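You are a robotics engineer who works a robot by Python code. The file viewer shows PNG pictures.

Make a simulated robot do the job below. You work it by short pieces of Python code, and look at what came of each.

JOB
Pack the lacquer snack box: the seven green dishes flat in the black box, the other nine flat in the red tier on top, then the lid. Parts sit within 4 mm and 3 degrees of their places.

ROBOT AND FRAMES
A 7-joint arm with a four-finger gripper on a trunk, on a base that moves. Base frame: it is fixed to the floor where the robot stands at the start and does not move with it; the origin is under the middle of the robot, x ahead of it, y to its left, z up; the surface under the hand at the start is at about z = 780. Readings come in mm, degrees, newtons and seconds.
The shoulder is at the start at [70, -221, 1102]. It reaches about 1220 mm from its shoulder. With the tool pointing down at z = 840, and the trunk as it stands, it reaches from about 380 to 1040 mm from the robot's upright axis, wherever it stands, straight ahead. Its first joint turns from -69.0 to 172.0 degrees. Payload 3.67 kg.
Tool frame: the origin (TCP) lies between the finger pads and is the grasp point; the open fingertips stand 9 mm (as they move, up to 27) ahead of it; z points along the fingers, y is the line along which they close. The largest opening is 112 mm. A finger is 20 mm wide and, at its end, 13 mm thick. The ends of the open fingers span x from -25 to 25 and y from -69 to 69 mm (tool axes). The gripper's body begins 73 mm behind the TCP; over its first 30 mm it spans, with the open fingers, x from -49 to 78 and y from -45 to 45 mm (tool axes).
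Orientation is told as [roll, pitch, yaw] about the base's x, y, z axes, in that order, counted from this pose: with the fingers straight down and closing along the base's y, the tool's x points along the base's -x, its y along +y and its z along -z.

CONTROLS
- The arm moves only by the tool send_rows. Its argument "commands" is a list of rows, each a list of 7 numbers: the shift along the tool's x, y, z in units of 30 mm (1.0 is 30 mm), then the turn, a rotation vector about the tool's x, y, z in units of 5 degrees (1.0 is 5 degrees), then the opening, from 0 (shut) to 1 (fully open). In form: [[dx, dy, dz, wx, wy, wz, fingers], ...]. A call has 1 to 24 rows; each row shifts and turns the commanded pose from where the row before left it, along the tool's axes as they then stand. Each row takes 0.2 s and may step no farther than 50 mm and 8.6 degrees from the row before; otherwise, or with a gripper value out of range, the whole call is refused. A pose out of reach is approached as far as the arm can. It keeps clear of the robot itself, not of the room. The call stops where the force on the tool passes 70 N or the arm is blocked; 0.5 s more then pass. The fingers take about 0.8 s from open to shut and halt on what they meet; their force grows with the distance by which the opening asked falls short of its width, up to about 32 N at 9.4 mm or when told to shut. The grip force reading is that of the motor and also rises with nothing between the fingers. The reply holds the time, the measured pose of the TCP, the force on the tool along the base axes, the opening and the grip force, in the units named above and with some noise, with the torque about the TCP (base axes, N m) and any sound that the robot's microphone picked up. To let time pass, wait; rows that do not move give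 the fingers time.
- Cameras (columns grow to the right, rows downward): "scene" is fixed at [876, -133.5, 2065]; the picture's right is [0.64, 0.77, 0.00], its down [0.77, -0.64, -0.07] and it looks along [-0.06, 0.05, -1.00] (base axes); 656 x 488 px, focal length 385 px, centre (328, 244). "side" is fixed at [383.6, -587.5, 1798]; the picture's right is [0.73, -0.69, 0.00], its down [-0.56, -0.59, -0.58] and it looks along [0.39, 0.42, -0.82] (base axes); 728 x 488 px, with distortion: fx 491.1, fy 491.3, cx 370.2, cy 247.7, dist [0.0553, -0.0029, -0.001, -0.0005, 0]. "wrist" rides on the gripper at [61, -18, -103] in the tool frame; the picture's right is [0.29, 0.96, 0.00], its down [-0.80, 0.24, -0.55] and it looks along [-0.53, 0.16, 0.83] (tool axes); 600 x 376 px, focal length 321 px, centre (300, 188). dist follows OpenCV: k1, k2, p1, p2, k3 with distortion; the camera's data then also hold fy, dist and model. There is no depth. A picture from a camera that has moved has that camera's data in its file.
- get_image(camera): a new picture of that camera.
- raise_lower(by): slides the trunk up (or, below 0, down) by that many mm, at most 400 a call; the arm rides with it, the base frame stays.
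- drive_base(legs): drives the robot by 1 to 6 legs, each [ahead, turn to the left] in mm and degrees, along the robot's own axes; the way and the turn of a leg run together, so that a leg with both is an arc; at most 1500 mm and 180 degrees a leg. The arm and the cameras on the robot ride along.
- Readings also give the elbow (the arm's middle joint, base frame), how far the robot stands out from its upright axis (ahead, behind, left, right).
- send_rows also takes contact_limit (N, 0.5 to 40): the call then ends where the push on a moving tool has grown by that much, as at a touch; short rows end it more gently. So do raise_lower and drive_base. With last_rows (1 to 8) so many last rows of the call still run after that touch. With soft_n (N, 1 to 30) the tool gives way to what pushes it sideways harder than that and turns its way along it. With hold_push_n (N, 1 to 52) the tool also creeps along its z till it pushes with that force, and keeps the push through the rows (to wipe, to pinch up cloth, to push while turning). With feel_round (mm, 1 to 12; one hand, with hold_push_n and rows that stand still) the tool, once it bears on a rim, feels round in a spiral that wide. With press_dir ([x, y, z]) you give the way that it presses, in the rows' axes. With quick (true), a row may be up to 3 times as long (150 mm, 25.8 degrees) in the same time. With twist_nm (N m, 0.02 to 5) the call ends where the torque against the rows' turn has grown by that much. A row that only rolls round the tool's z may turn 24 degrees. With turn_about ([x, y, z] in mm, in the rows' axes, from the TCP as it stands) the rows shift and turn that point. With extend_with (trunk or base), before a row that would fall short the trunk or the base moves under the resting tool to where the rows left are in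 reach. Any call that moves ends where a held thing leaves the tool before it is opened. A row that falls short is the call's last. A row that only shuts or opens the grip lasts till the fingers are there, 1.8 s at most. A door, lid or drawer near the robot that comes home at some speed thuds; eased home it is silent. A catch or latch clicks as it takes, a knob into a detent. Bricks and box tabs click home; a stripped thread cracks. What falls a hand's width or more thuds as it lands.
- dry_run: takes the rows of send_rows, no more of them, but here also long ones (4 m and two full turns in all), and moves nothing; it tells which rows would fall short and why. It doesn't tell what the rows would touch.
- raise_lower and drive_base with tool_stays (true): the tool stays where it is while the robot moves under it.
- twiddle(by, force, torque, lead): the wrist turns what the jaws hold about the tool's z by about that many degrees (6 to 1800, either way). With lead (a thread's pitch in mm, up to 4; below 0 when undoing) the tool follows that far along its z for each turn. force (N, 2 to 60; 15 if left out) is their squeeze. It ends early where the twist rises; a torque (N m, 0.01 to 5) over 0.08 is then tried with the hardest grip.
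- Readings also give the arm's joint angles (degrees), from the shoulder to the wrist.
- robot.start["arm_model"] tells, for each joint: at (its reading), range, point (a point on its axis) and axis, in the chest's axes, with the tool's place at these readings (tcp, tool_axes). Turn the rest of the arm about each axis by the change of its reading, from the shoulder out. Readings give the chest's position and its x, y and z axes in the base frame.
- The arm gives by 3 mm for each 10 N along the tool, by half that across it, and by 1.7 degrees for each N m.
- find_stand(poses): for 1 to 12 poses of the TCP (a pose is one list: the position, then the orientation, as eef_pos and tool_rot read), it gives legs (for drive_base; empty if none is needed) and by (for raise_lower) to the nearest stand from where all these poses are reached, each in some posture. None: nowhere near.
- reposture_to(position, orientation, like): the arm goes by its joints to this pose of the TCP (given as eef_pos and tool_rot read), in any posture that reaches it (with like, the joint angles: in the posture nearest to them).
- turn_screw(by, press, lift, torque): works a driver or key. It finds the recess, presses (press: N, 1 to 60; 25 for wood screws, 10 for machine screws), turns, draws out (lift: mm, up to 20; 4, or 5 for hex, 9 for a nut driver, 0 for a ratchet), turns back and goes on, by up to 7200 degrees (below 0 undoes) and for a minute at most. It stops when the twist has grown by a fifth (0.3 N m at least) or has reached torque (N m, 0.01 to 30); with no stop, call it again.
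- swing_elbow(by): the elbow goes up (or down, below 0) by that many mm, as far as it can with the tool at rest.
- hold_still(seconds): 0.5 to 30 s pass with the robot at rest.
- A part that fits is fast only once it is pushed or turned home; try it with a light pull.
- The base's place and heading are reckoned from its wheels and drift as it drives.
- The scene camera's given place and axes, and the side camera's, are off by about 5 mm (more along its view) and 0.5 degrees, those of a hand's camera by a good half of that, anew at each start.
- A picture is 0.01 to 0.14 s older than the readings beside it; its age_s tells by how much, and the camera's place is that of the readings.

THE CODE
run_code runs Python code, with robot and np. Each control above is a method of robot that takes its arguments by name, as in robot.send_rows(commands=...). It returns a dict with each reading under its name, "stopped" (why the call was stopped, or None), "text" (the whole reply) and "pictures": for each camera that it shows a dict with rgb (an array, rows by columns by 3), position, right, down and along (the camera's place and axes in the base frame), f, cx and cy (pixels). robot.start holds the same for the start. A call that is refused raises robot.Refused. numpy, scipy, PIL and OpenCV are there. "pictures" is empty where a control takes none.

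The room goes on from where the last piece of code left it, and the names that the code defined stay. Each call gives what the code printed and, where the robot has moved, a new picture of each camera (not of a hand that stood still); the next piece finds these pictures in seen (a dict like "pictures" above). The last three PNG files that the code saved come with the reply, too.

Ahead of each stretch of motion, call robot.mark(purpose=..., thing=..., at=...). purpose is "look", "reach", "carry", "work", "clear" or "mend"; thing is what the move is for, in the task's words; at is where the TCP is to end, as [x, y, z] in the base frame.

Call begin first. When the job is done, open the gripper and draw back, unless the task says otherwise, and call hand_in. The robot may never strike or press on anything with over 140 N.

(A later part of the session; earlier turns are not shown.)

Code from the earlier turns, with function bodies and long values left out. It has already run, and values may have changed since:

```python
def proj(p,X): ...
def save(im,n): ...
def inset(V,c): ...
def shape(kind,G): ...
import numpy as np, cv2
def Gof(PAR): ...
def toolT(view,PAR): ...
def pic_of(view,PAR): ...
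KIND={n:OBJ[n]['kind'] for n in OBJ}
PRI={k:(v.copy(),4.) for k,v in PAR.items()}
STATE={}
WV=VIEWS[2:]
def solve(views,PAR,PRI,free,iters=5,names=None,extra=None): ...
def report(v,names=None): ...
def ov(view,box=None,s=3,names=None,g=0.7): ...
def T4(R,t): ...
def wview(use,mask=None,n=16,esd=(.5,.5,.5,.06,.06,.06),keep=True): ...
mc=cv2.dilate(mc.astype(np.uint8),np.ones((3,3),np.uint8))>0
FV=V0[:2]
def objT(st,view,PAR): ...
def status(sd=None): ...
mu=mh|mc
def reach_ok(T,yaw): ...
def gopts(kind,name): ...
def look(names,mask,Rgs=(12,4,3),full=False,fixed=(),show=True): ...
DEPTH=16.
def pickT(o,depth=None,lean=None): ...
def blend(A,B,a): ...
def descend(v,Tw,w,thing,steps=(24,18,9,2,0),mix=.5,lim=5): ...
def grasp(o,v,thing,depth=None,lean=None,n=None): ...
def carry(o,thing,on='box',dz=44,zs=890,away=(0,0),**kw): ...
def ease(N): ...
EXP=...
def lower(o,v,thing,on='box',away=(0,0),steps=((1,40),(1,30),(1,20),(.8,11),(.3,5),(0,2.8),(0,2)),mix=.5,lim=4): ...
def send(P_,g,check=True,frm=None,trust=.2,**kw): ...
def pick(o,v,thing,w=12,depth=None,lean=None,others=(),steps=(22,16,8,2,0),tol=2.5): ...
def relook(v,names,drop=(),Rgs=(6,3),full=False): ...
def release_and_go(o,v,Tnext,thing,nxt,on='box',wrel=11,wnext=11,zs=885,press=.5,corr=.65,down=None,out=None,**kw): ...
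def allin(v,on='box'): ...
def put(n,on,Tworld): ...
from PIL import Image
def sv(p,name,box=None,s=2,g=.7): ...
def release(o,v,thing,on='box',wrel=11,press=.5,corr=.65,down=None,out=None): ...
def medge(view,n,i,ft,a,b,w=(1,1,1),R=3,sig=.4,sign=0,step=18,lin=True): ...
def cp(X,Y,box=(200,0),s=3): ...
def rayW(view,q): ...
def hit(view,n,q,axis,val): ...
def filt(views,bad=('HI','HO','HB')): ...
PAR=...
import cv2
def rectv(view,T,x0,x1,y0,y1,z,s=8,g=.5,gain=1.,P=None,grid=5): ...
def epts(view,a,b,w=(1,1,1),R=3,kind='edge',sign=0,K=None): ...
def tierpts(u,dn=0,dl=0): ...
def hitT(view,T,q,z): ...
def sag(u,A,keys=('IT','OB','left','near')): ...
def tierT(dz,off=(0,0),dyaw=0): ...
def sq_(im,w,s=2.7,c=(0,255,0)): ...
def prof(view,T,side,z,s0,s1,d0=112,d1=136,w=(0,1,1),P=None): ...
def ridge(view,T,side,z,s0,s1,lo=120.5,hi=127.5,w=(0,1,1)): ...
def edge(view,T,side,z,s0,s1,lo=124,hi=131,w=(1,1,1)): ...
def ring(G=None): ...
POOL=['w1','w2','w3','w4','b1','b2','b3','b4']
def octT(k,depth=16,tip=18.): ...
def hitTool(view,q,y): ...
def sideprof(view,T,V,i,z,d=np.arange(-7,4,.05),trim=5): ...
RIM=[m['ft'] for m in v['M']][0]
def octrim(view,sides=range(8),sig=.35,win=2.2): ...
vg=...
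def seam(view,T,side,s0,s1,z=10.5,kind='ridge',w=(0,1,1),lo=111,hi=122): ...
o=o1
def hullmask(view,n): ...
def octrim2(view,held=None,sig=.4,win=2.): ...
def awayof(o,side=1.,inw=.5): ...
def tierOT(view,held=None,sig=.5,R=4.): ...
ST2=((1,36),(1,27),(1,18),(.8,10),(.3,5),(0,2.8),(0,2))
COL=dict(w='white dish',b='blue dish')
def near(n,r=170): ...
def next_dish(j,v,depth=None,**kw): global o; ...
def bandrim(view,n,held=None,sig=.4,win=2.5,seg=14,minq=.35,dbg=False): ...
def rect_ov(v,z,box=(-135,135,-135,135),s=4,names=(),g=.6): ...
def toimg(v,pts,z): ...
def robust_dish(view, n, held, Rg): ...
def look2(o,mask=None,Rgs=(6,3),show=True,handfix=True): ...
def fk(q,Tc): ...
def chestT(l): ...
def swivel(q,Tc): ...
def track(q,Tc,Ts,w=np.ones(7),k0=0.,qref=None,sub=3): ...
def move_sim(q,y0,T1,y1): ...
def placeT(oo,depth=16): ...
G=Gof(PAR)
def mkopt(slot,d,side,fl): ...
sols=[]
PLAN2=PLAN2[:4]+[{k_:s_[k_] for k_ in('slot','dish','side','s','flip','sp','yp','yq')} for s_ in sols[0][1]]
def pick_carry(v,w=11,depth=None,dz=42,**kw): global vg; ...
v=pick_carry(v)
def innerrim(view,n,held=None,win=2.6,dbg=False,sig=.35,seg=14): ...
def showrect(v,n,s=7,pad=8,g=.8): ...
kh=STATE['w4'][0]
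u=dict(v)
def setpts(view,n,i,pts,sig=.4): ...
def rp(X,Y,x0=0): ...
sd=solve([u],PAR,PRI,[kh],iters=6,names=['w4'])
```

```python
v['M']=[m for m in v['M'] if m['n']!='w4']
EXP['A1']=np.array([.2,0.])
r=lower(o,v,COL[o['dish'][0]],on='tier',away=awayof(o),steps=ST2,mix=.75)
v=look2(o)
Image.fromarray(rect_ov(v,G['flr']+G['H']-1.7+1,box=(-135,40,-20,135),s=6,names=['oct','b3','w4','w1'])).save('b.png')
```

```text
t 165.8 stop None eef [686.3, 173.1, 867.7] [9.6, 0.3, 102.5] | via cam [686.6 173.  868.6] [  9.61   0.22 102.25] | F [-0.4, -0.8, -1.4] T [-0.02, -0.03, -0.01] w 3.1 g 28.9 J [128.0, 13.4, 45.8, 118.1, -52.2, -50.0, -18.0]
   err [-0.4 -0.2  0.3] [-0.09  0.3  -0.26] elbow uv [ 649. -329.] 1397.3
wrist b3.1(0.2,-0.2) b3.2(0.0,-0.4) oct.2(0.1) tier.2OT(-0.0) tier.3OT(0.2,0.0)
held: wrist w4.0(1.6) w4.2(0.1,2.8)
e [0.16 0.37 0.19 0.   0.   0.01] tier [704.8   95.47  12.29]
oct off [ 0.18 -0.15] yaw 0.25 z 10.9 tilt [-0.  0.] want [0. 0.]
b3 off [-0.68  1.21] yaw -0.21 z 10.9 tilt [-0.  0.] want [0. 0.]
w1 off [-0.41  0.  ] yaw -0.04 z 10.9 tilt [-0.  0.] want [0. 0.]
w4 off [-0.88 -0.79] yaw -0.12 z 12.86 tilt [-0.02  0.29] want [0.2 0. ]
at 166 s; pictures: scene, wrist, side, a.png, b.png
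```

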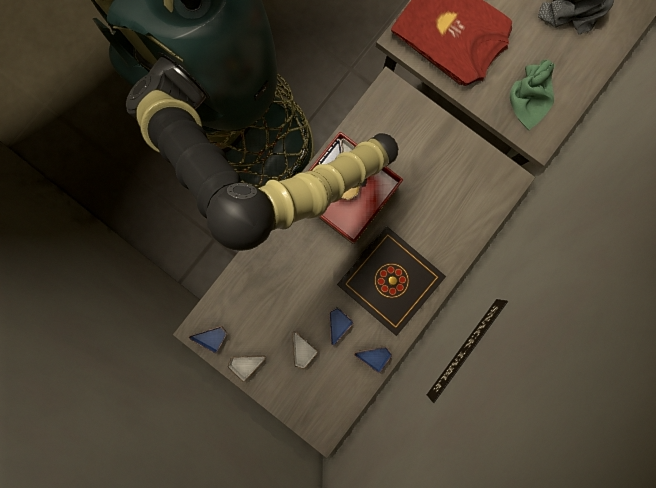

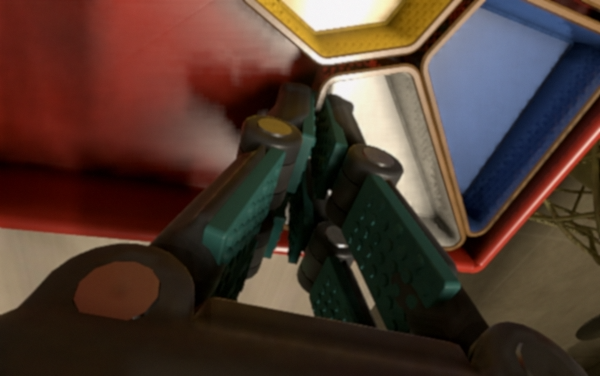

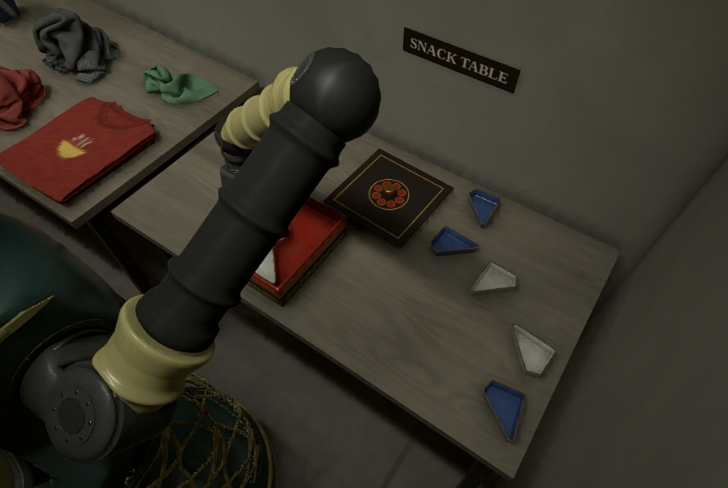

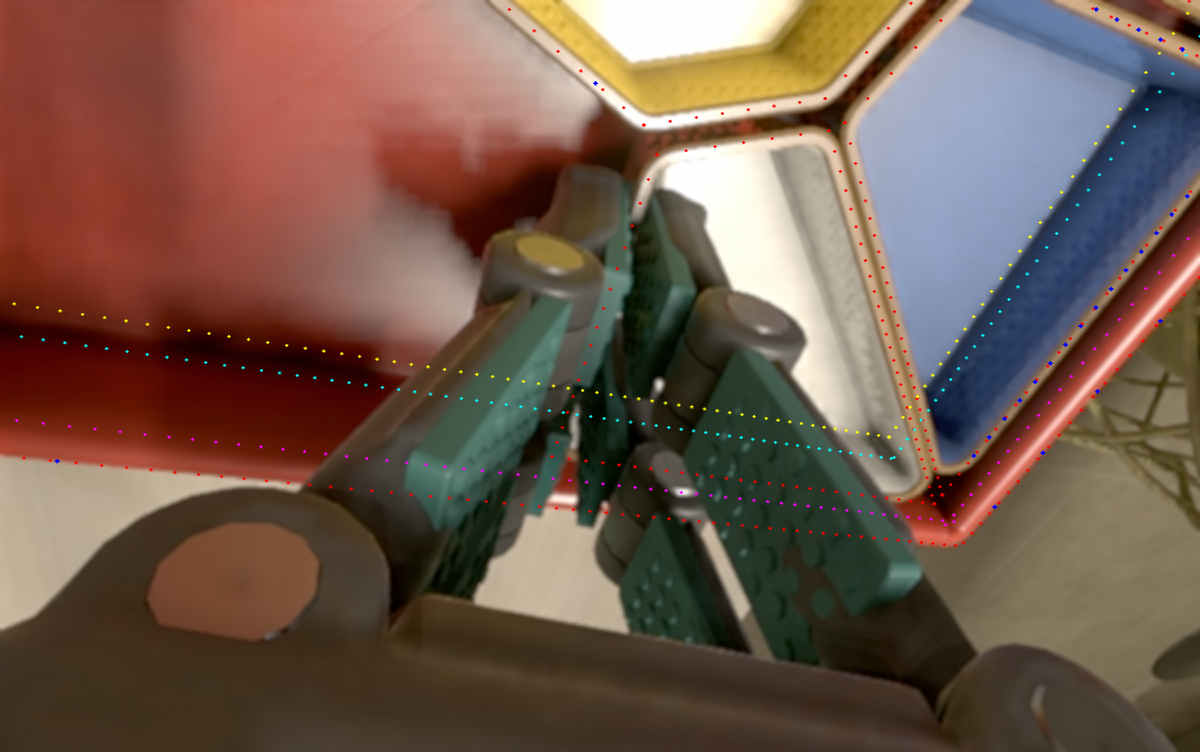

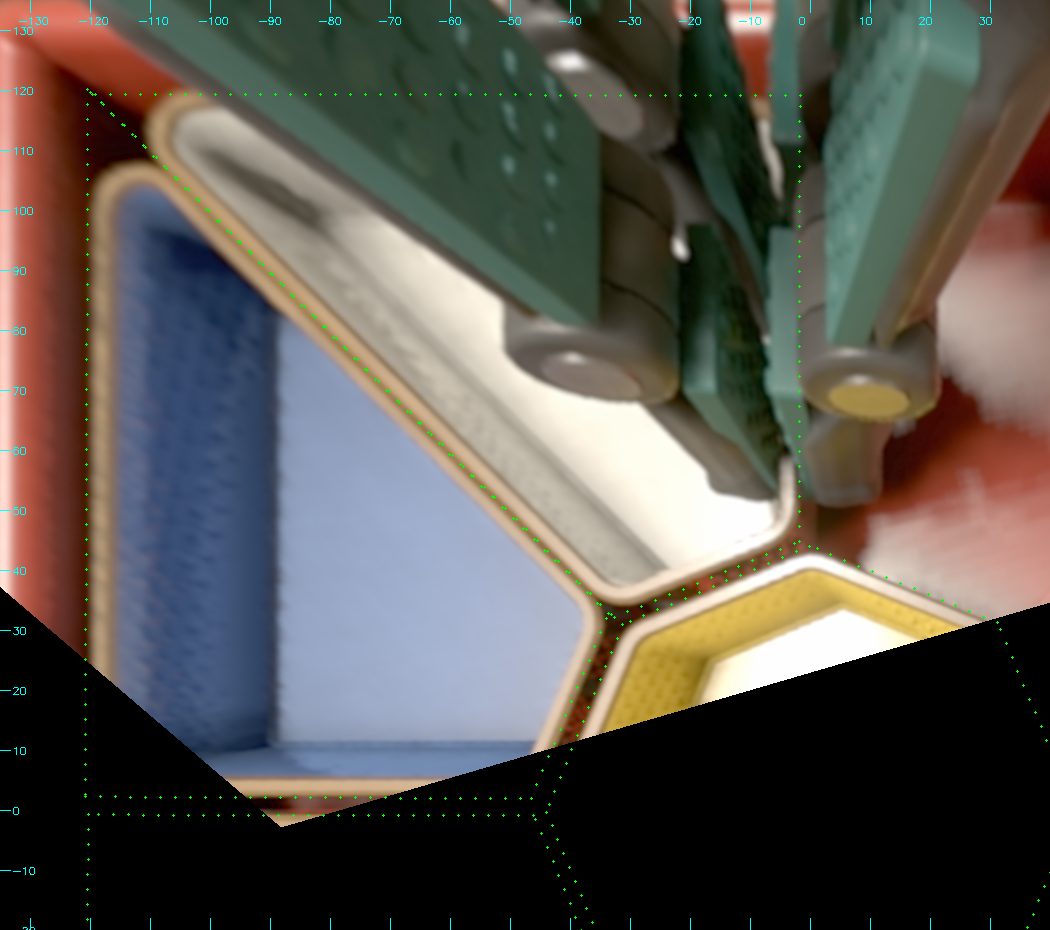

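```python
v=next_dish(4,v,wrel=11,wnext=11,corr=.7)
Image.fromarray(showrect(v,o['dish'])).save('b.png')
```

```text
shift [0.62 0.7 ] turn 0 down 2.46
t 167.1 stop None eef [690.4, 174.8, 884.5] [9.6, 0.2, 102.6] | via cam [689.8 173.9 885.8] [  9.65   0.11 102.45] | F [-0.2, 0.1, 0.6] T [-0.02, 0.05, 0.0] w 10.9 g 0.0 J [128.9, 14.4, 46.9, 117.6, -51.0, -52.1, -19.0]
   err [-0.4 -0.3 -0.1] [ 0.02  0.3  -0.01] elbow uv [ 640. -340.] 1405.5
rows 21
t 171.7 stop None eef [1012.5, -237.5, 846.4] [8.4, -0.2, -36.4] | via cam [1011.5 -238.   845.8] [  8.5   -0.22 -36.48] | F [-1.0, 0.5, -0.2] T [0.0, 0.01, -0.04] w 10.9 g 0.1 J [135.9, 30.7, 2.7, 96.1, -28.9, -35.4, 51.5]
   err [ 0.3 -0.5  0.7] [-0.13 -0.18  0.14] elbow uv [ 570. -500.] 1401.0
wrist b2.0(0.2,-0.4) b2.1(0.6,0.6) b2.2(0.2,-0.3) b2.3(0.2,0.1) w2.1(0.1,1.9) w2.2(-0.6,-0.1) b1.0(0.0,0.1) b1.0OB(0.0,-0.1) b1.2(-0.3) b1.3(-0.0,-0.1)
e [-0.01 -0.03 -0.8  -0.01  0.02  0.  ] {'b2': ([1027.31, -206.76, 8.98], [0.19, 0.21, 0.23]), 'w2': ([1015.71, -348.33, 99.91], [0.07, 0.07, 0.15]), 'b1': ([1180.07, -184.41, -74.94], [0.1, 0.06, 0.11])}
at 172 s; pictures: scene, wrist, side, a.png, b.png
```

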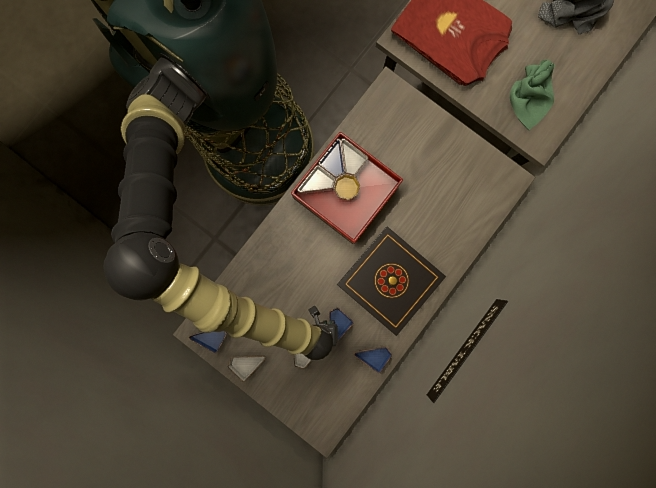

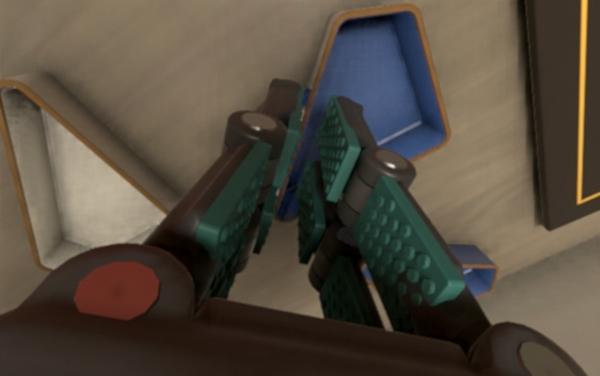

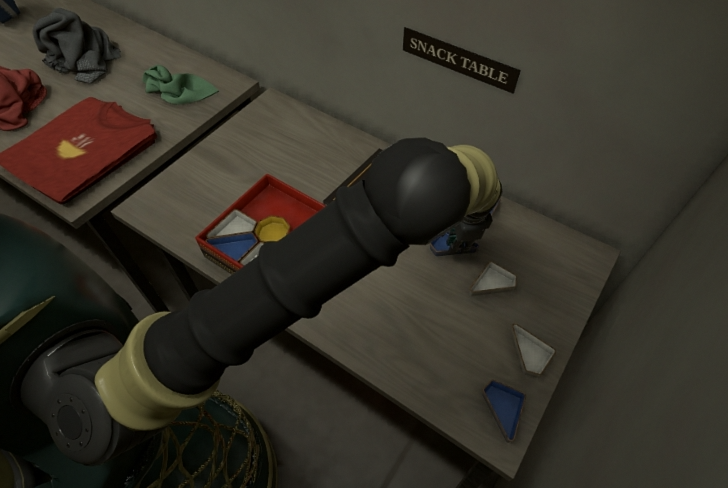

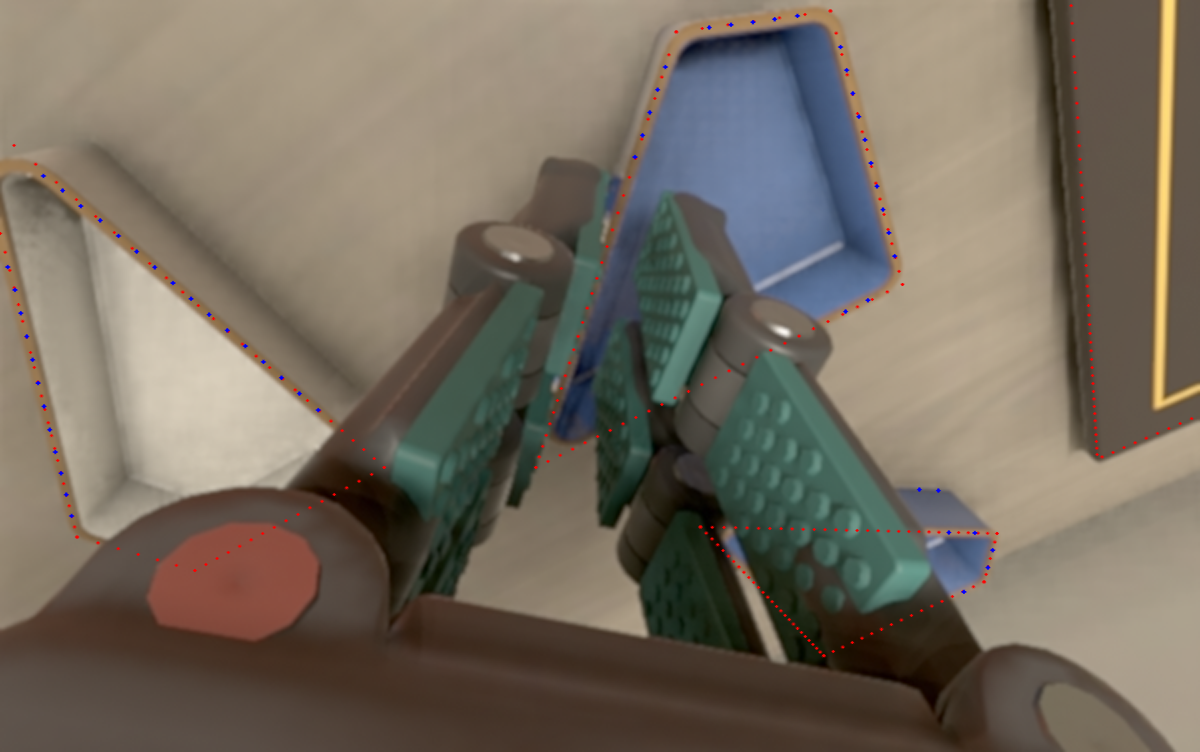

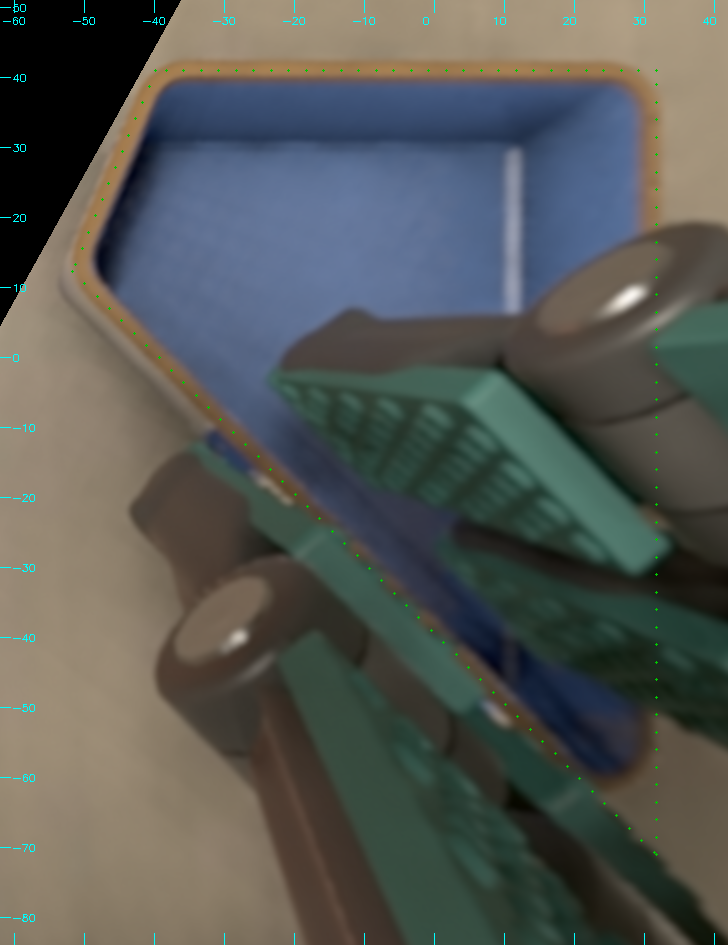

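```python
def pick_carry(v,w=11,depth=None,dz=42,**kw):
    global vg
    th=COL[o['dish'][0]];k=pick(o,v,th,w=w,depth=depth,others=near(o['dish']),**kw)
    if not k: print('NO GRIP');return None
    vg=look([o['dish']],mc,Rgs=(5,3))
    if np.abs(PAR[k]/PRI[k][1]).max()>2.5: print('IN-HAND FIT ODD');Image.fromarray(showrect(vg,o['dish'])).save('b.png');return None
    r=carry(o,th,on='tier',dz=dz,zs=922+(DEPTH-(depth or DEPTH)),away=awayof(o),nup=5);print('away',awayof(o).round(2))
    if r['stopped']: return None
    v=look2(o);Image.fromarray(np.hstack([showrect(vg,o['dish'],s=6),showrect(v,o['dish'],s=6)])).save('b.png');return v
v=pick_carry(v)
```

```text
t 173.3 stop None eef [1014.4, -233.3, 816.6] [8.4, 0.2, -36.0] | via cam [1014.1 -234.7  817.4] [  8.38   0.4  -35.97] | F [0.2, 0.7, 0.1] T [0.01, 0.0, -0.01] w 10.9 g 0.1 J [132.9, 31.2, 4.0, 95.2, -29.6, -34.2, 51.4]
   err [ 0.3 -0.3 -0.8] [0.07 0.33 0.11] elbow uv [ 581. -503.] 1379.9
wrist b2.0(0.1,0.1) b2.1(0.3,0.3) b2.2(0.2,-0.5) b2.3(0.4,-0.0) w2.1(0.1,0.2) b1.0(-0.2,0.0) b1.0OB(-0.2,-0.4) b1.3(0.2)
e [-0.42  0.04  0.4   0.03 -0.07  0.01] {'b2': ([1027.32, -206.74, 8.95], [0.08, 0.08, 0.15]), 'w2': ([1015.7, -348.34, 99.93], [0.06, 0.04, 0.1]), 'b1': ([1180.05, -184.42, -74.93], [0.09, 0.06, 0.11])}
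left over [-0.17  0.26 -0.29]
t 173.8 stop None eef [1015.0, -233.3, 817.4] [8.4, 0.0, -35.9] | via cam [1013.8 -234.1  818.1] [  8.42  -0.01 -35.97] | F [0.7, 0.2, 0.3] T [-0.01, -0.05, 0.02] w 3.3 g 28.3 J [133.1, 31.0, 3.8, 95.4, -29.7, -33.9, 51.6]
   > mean force: [-0.08, -0.29, 0.1]
wrist b2.0(-0.2,0.7) b2.1(0.1,0.1) b2.2(0.2,-0.1) b2.3(0.2,-0.2)
e [ 0.  0.  0.  0.  0. -0.] {'b2': ([0.8, -0.17, 0.25, -0.08, 0.53, -0.18], [0.1, 0.16, 0.63, 0.42, 0.32, 0.17])}
rows 17
t 177.7 stop None eef [757.3, 177.5, 908.0] [8.2, -0.4, 57.0] | via cam [756.4 178.3 907.4] [ 8.27 -0.53 56.87] | F [-0.4, -0.3, -1.2] T [0.0, -0.04, -0.02] w 3.3 g 28.7 J [133.8, 13.5, 39.9, 113.0, -42.1, -44.6, 13.0]
   err [-1.   0.  -0.7] [-0.06 -0.14 -0.17] elbow uv [ 618. -334.] 1437.5
away [ 1.  -0.5]
wrist w4.1(-0.0,0.1) tier.1OT(-0.3,0.3) tier.2OT(-0.0,0.1)
held: wrist b2.1(0.2,0.2) b2.2(0.3,0.0)
e [ 0.15  0.76  0.32  0.01  0.01 -0.01] tier [704.8   95.47  12.29]
oct off [ 0.18 -0.15] yaw 0.24 z 10.9 tilt [-0.  0.] want [0. 0.]
b3 off [-0.68  1.22] yaw -0.21 z 10.9 tilt [-0.  0.] want [0. 0.]
w1 off [-0.41  0.01] yaw -0.04 z 10.9 tilt [-0.  0.] want [0. 0.]
w4 off [-0.11 -0.91] yaw 0.04 z 10.9 tilt [-0.  0.] want [0.2 0. ]
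b2 off [0.44 0.5 ] yaw -0.18 z 52.44 tilt [-0.08 -0.12] want [0. 0.]
at 178 s; pictures: scene, wrist, side, a.png, b.png
```

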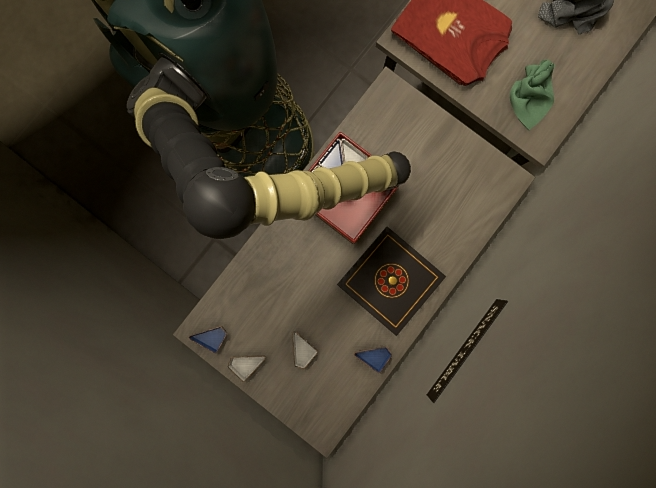

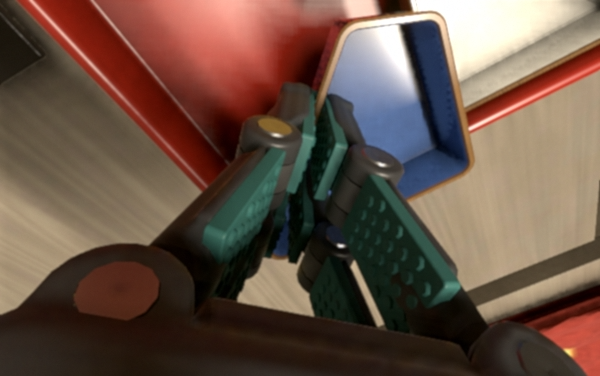

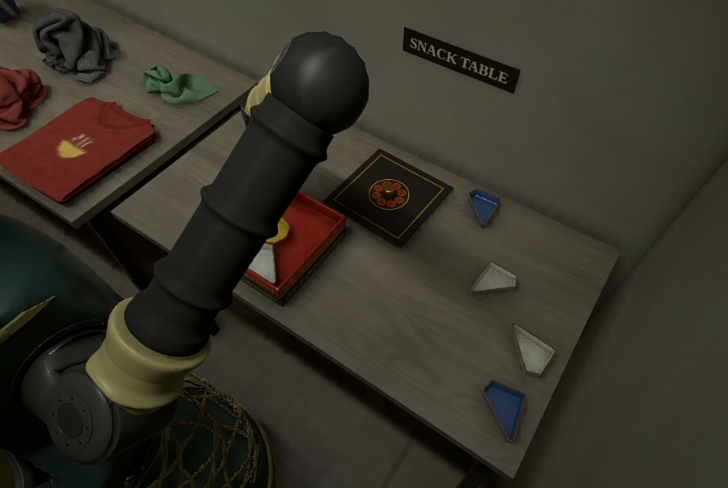

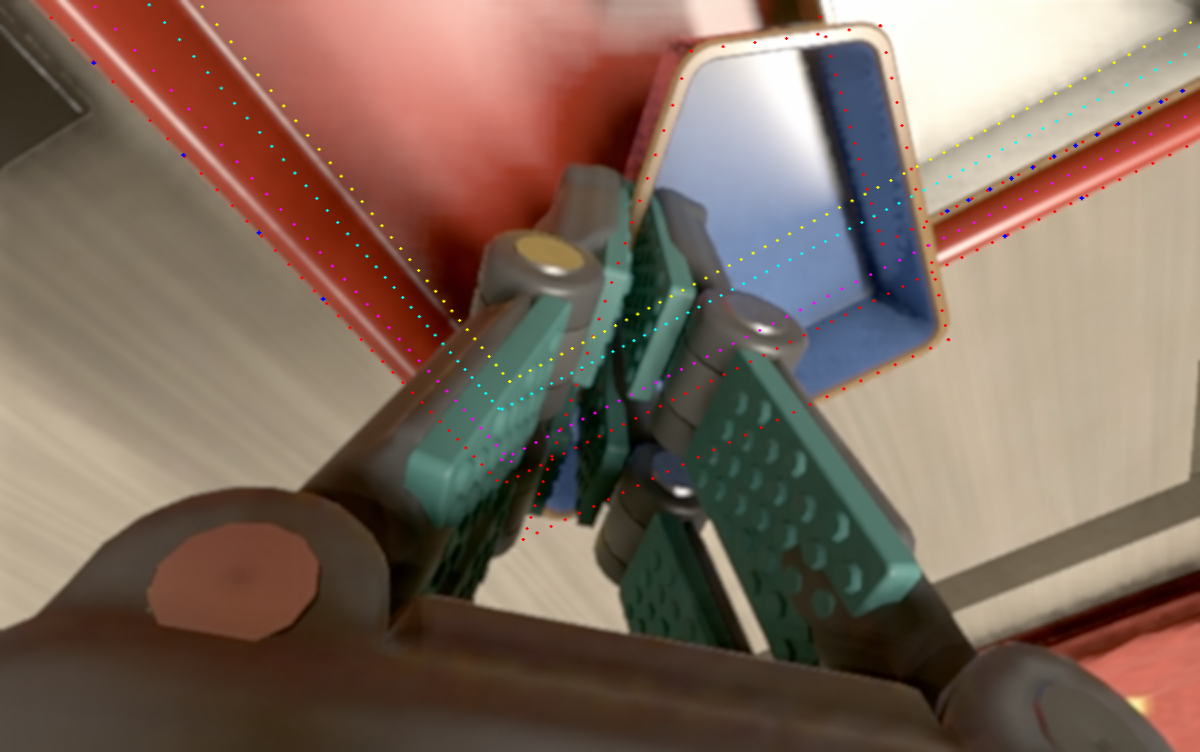

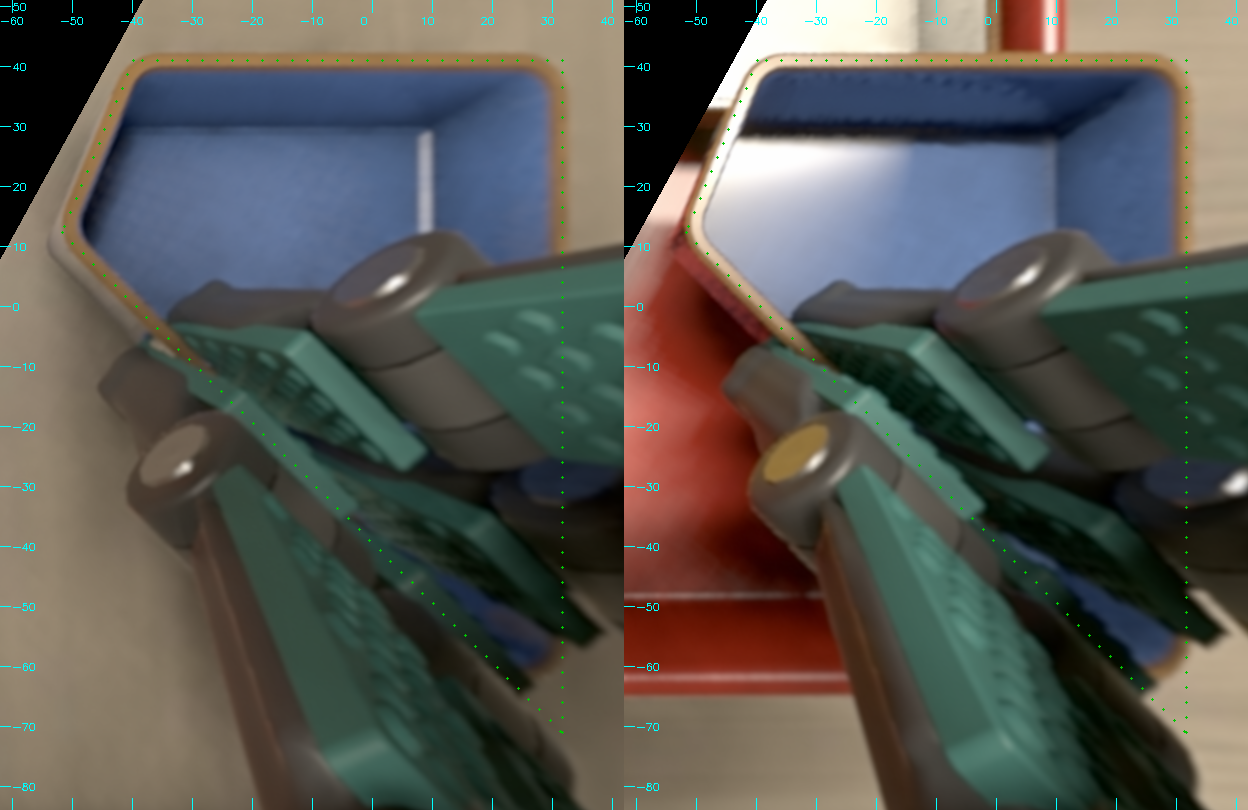

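```python
EXP['B1']=np.array([-.3,0.])
def lower2(v,mix=.7,steps=None,**kw):
    r=lower(o,v,COL[o['dish'][0]],on='tier',away=awayof(o),steps=steps or ST2,mix=mix,**kw)
    v=look2(o);G=Gof(PAR);c=o['sp'][:2];x0,y0=np.clip(np.round(c)-85,-135,-35)
    Image.fromarray(rect_ov(v,G['flr']+G['H']-1.7+1,box=(x0,x0+170,y0,y0+170),s=6,names=['oct']+[n for n in POOL if STATE[n][1]!='table'])).save('b.png');return v
v=lower2(v)
```

```text
t 179.9 stop None eef [758.6, 176.9, 867.9] [8.4, -0.5, 56.9] | via cam [756.  177.4 868.1] [ 8.27 -0.51 56.83] | F [0.1, 0.4, -0.9] T [0.01, -0.04, -0.04] w 3.3 g 29.0 J [130.9, 12.3, 38.3, 113.1, -44.7, -41.2, 14.4]
   err [ 0.4 -0.4 -0.6] [-0.1  -0.22 -0.31] elbow uv [ 635. -327.] 1419.6
wrist w4.0(-0.2,0.4) w4.1(0.2,-0.1) tier.1OT(-0.5,0.3) tier.2OT(0.0,0.0)
held: wrist b2.1(0.5,0.6) b2.2(-0.1,0.2)
e [ 0.01  0.81  0.14  0.    0.   -0.02] tier [704.8   95.47  12.3 ]
oct off [ 0.18 -0.15] yaw 0.24 z 10.9 tilt [-0.  0.] want [0. 0.]
b3 off [-0.68  1.23] yaw -0.22 z 10.9 tilt [-0.  0.] want [0. 0.]
w1 off [-0.41  0.02] yaw -0.04 z 10.9 tilt [-0.  0.] want [0. 0.]
w4 off [-0.77 -0.9 ] yaw 0.23 z 10.9 tilt [-0.  0.] want [0.2 0. ]
b2 off [ 0.62 -0.26] yaw -0.23 z 12.55 tilt [-0.09 -0.12] want [-0.3  0. ]
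at 180 s; pictures: scene, wrist, side, a.png, b.png
```

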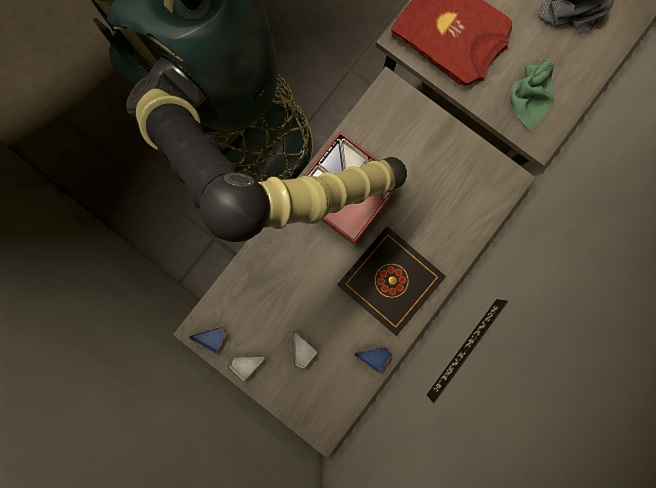

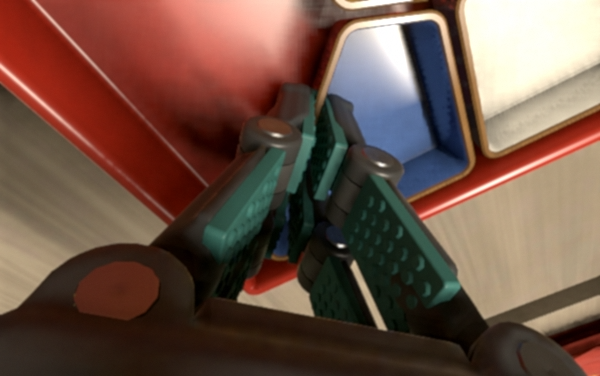

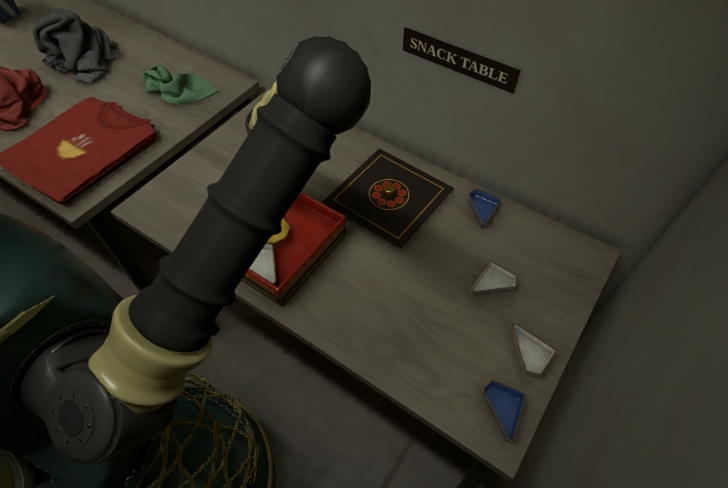

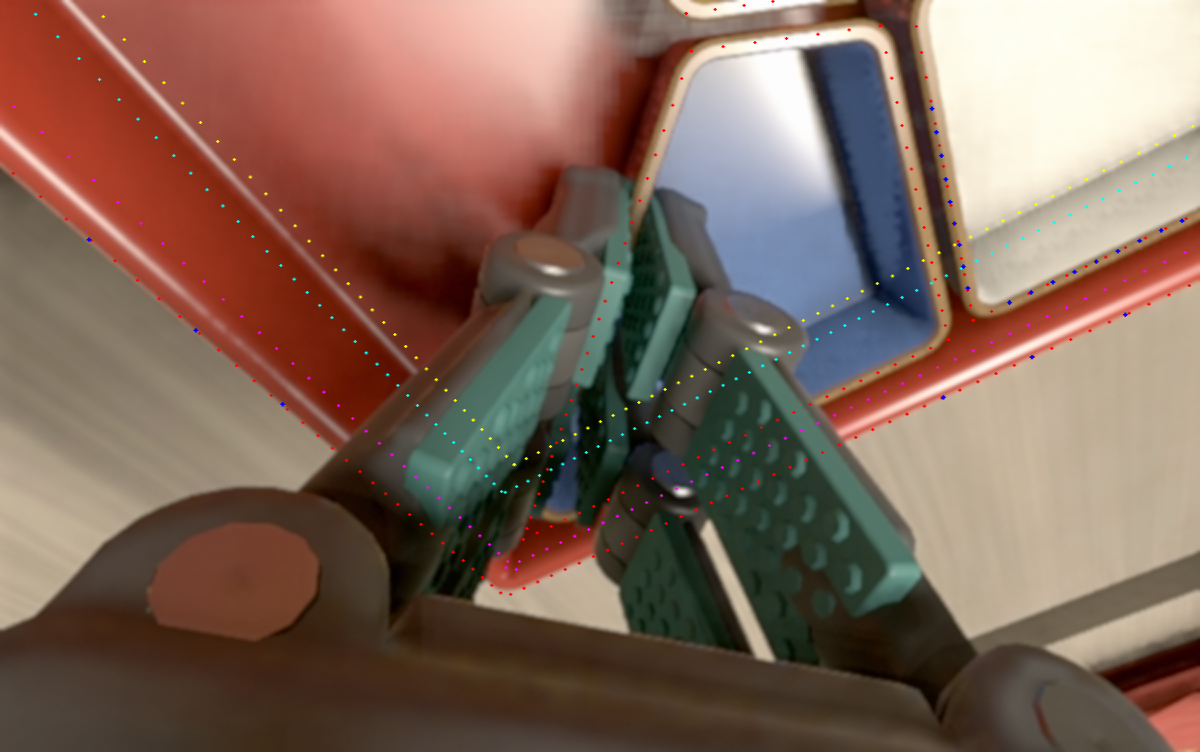

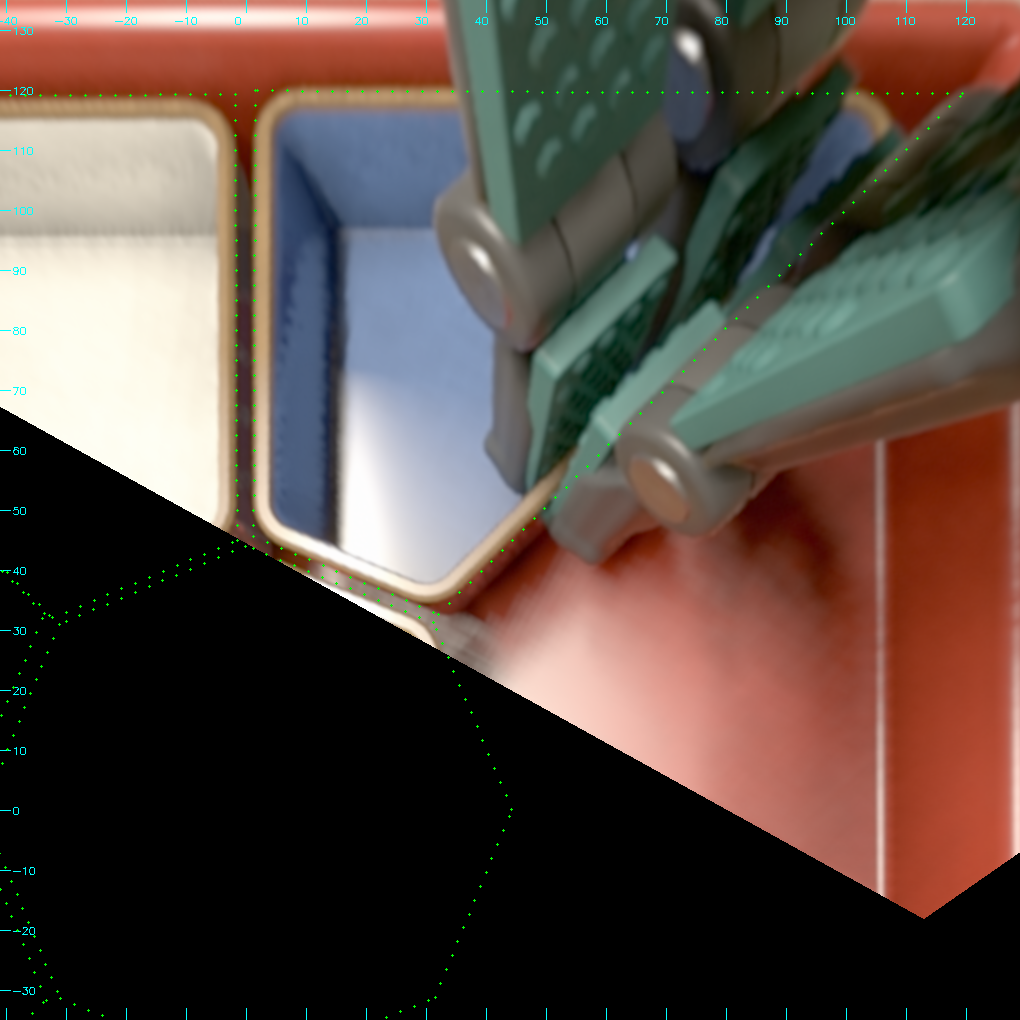

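```python
EXP['B1']=np.array([-.4,-.2])
v=next_dish(5,v,wrel=11,wnext=11,corr=.8)
Image.fromarray(showrect(v,o['dish'])).save('b.png')
```

```text
shift [-0.81 -0.12] turn 0.19 down 2.15
t 181.2 stop None eef [758.7, 176.6, 886.5] [8.1, -0.6, 57.3] | via cam [759.1 176.5 886.5] [ 8.27 -0.49 57.25] | F [0.0, 0.1, -0.4] T [0.03, 0.01, -0.03] w 11.1 g 0.1 J [132.1, 13.1, 39.0, 113.0, -43.7, -42.8, 13.3]
   err [0.3 0.9 0.4] [-0.09 -0.16 -0.02] elbow uv [ 625. -330.] 1425.1
rows 18
t 185.3 stop None eef [1065.5, -344.9, 843.3] [8.6, 0.0, 99.9] | via cam [1065.1 -345.4  844.6] [ 8.62  0.05 99.96] | F [0.0, -1.1, 0.2] T [-0.02, 0.01, -0.01] w 11.1 g 0.0 J [120.0, 48.1, 31.7, 75.0, -57.3, -72.5, -78.5]
   err [ 2.6 -0.2 -1.5] [-0.07  0.1   0.03] elbow uv [ 562. -612.] 1255.5
wrist w2.0(0.7,1.6) w2.2(0.5,0.7) w2.3(-0.4,-0.5)
e [-1.59  2.05  1.65  0.    0.03  0.01] {'w2': ([1015.75, -348.34, 99.84], [0.06, 0.04, 0.08])}
at 185 s; pictures: scene, wrist, side, a.png, b.png
```

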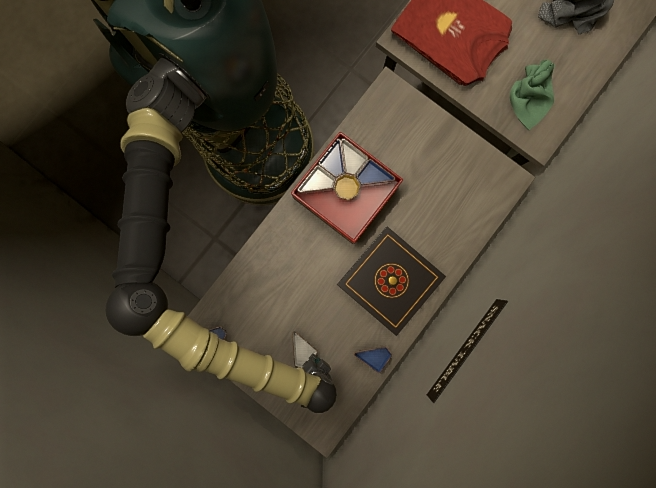

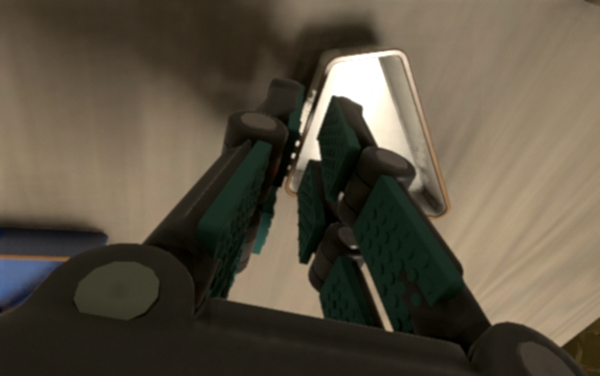

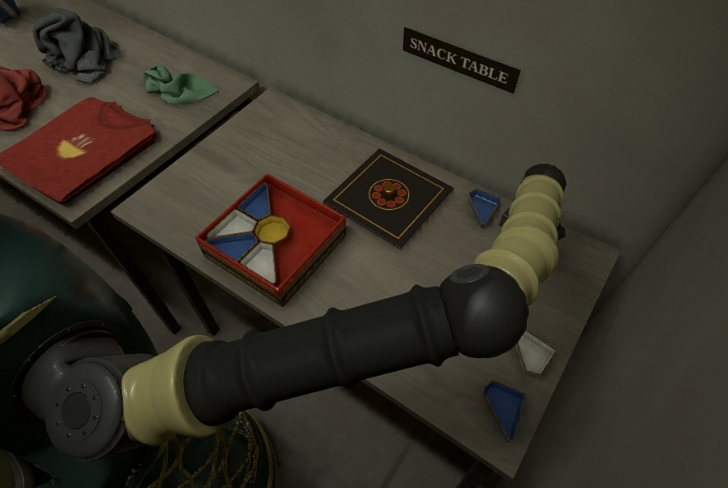

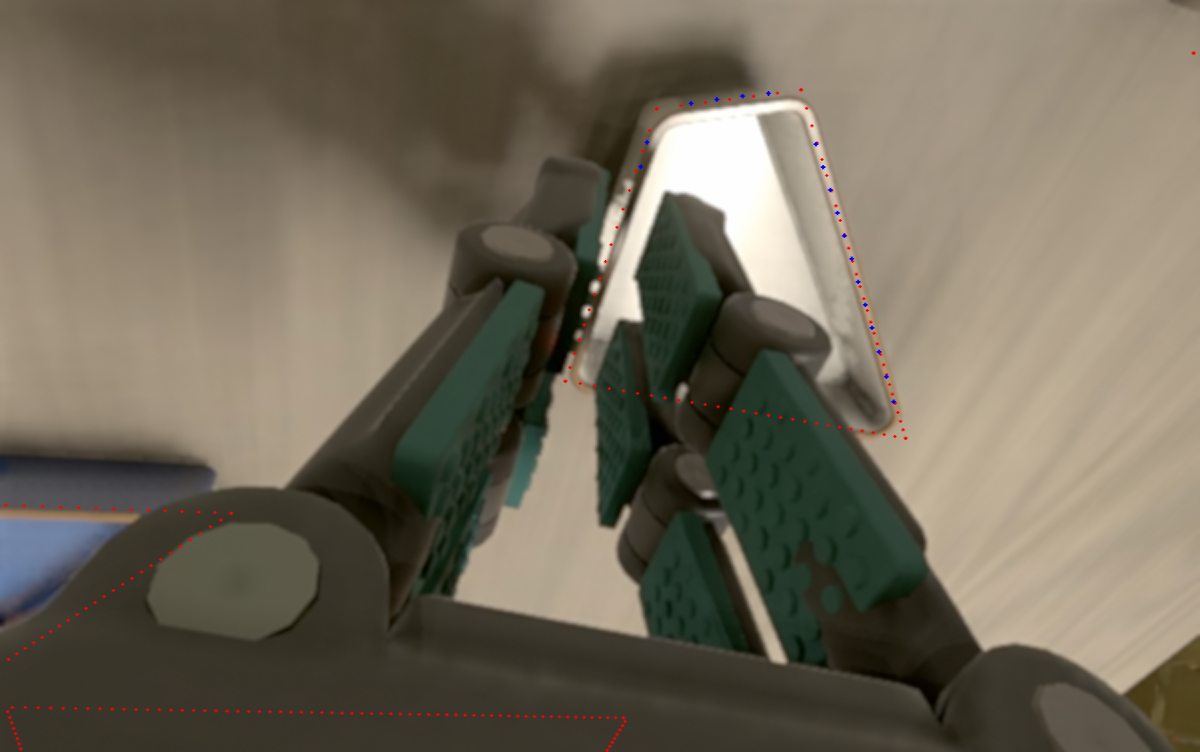

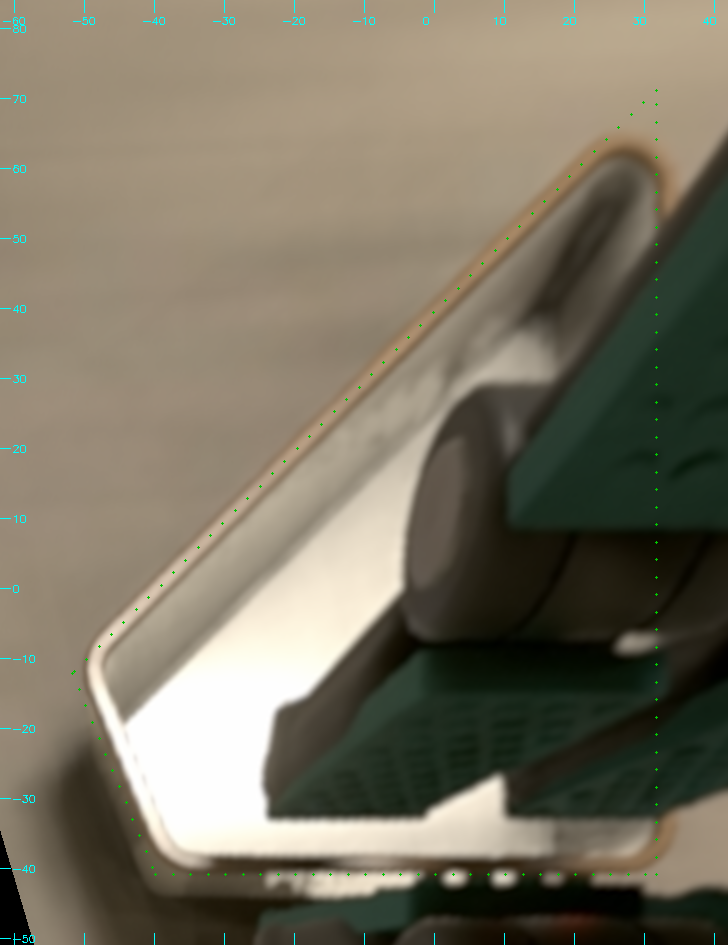

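```python
setpts(v,'w2',3,[rp(108,715),rp(150,822)],sig=.6);setpts(v,'w2',0,[rp(205,863),rp(610,866)],sig=.7);setpts(v,'w2',1,[rp(668,200),rp(667,828)],sig=.8)
sd=solve(FV+WV,PAR,PRI,[v['ekey'],'w2_0'],iters=5,names=['w2']);report(v);print(PAR[v['ekey']].round(2),PAR['w2_0'].round(2))
Tw=pickT(o);r=descend(v,Tw,11,'white dish',steps=(22,16,8,2,0))
v2=wview(['w2'],mu,esd=(.6,.6,.6,.06,.06,.06));v2['M']=[]
Image.fromarray(np.hstack([showrect(v,'w2'),showrect(v2,'w2')])).save('a.png')
D=np.linalg.inv(T4(*toolT(v2,PAR)))@pickT(o);print('left over',D[:3,3].round(2))
```

```text
wrist w2.2(0.4,0.2) w2.3(0.1,-0.7) w2.0(0.7,-0.3) w2.1(1.2,1.7)
[-0.33  0.47  0.42  0.    0.01  0.  ] [1015.71 -348.34   99.91]
t 186.9 stop None eef [1060.2, -344.2, 816.9] [8.5, 0.0, 99.9] | via cam [1058.4 -345.   818.4] [ 8.68  0.02 99.91] | F [0.0, -0.4, -0.5] T [0.01, -0.02, 0.03] w 11.1 g 0.2 J [118.6, 48.2, 31.0, 75.8, -57.5, -70.1, -78.1]
   err [ 1.5  1.2 -0.5] [-0.08  0.23  0.02] elbow uv [ 564. -610.] 1249.3
left over [0.93 0.76 0.04]
at 187 s; pictures: scene, wrist, side, a.png
```

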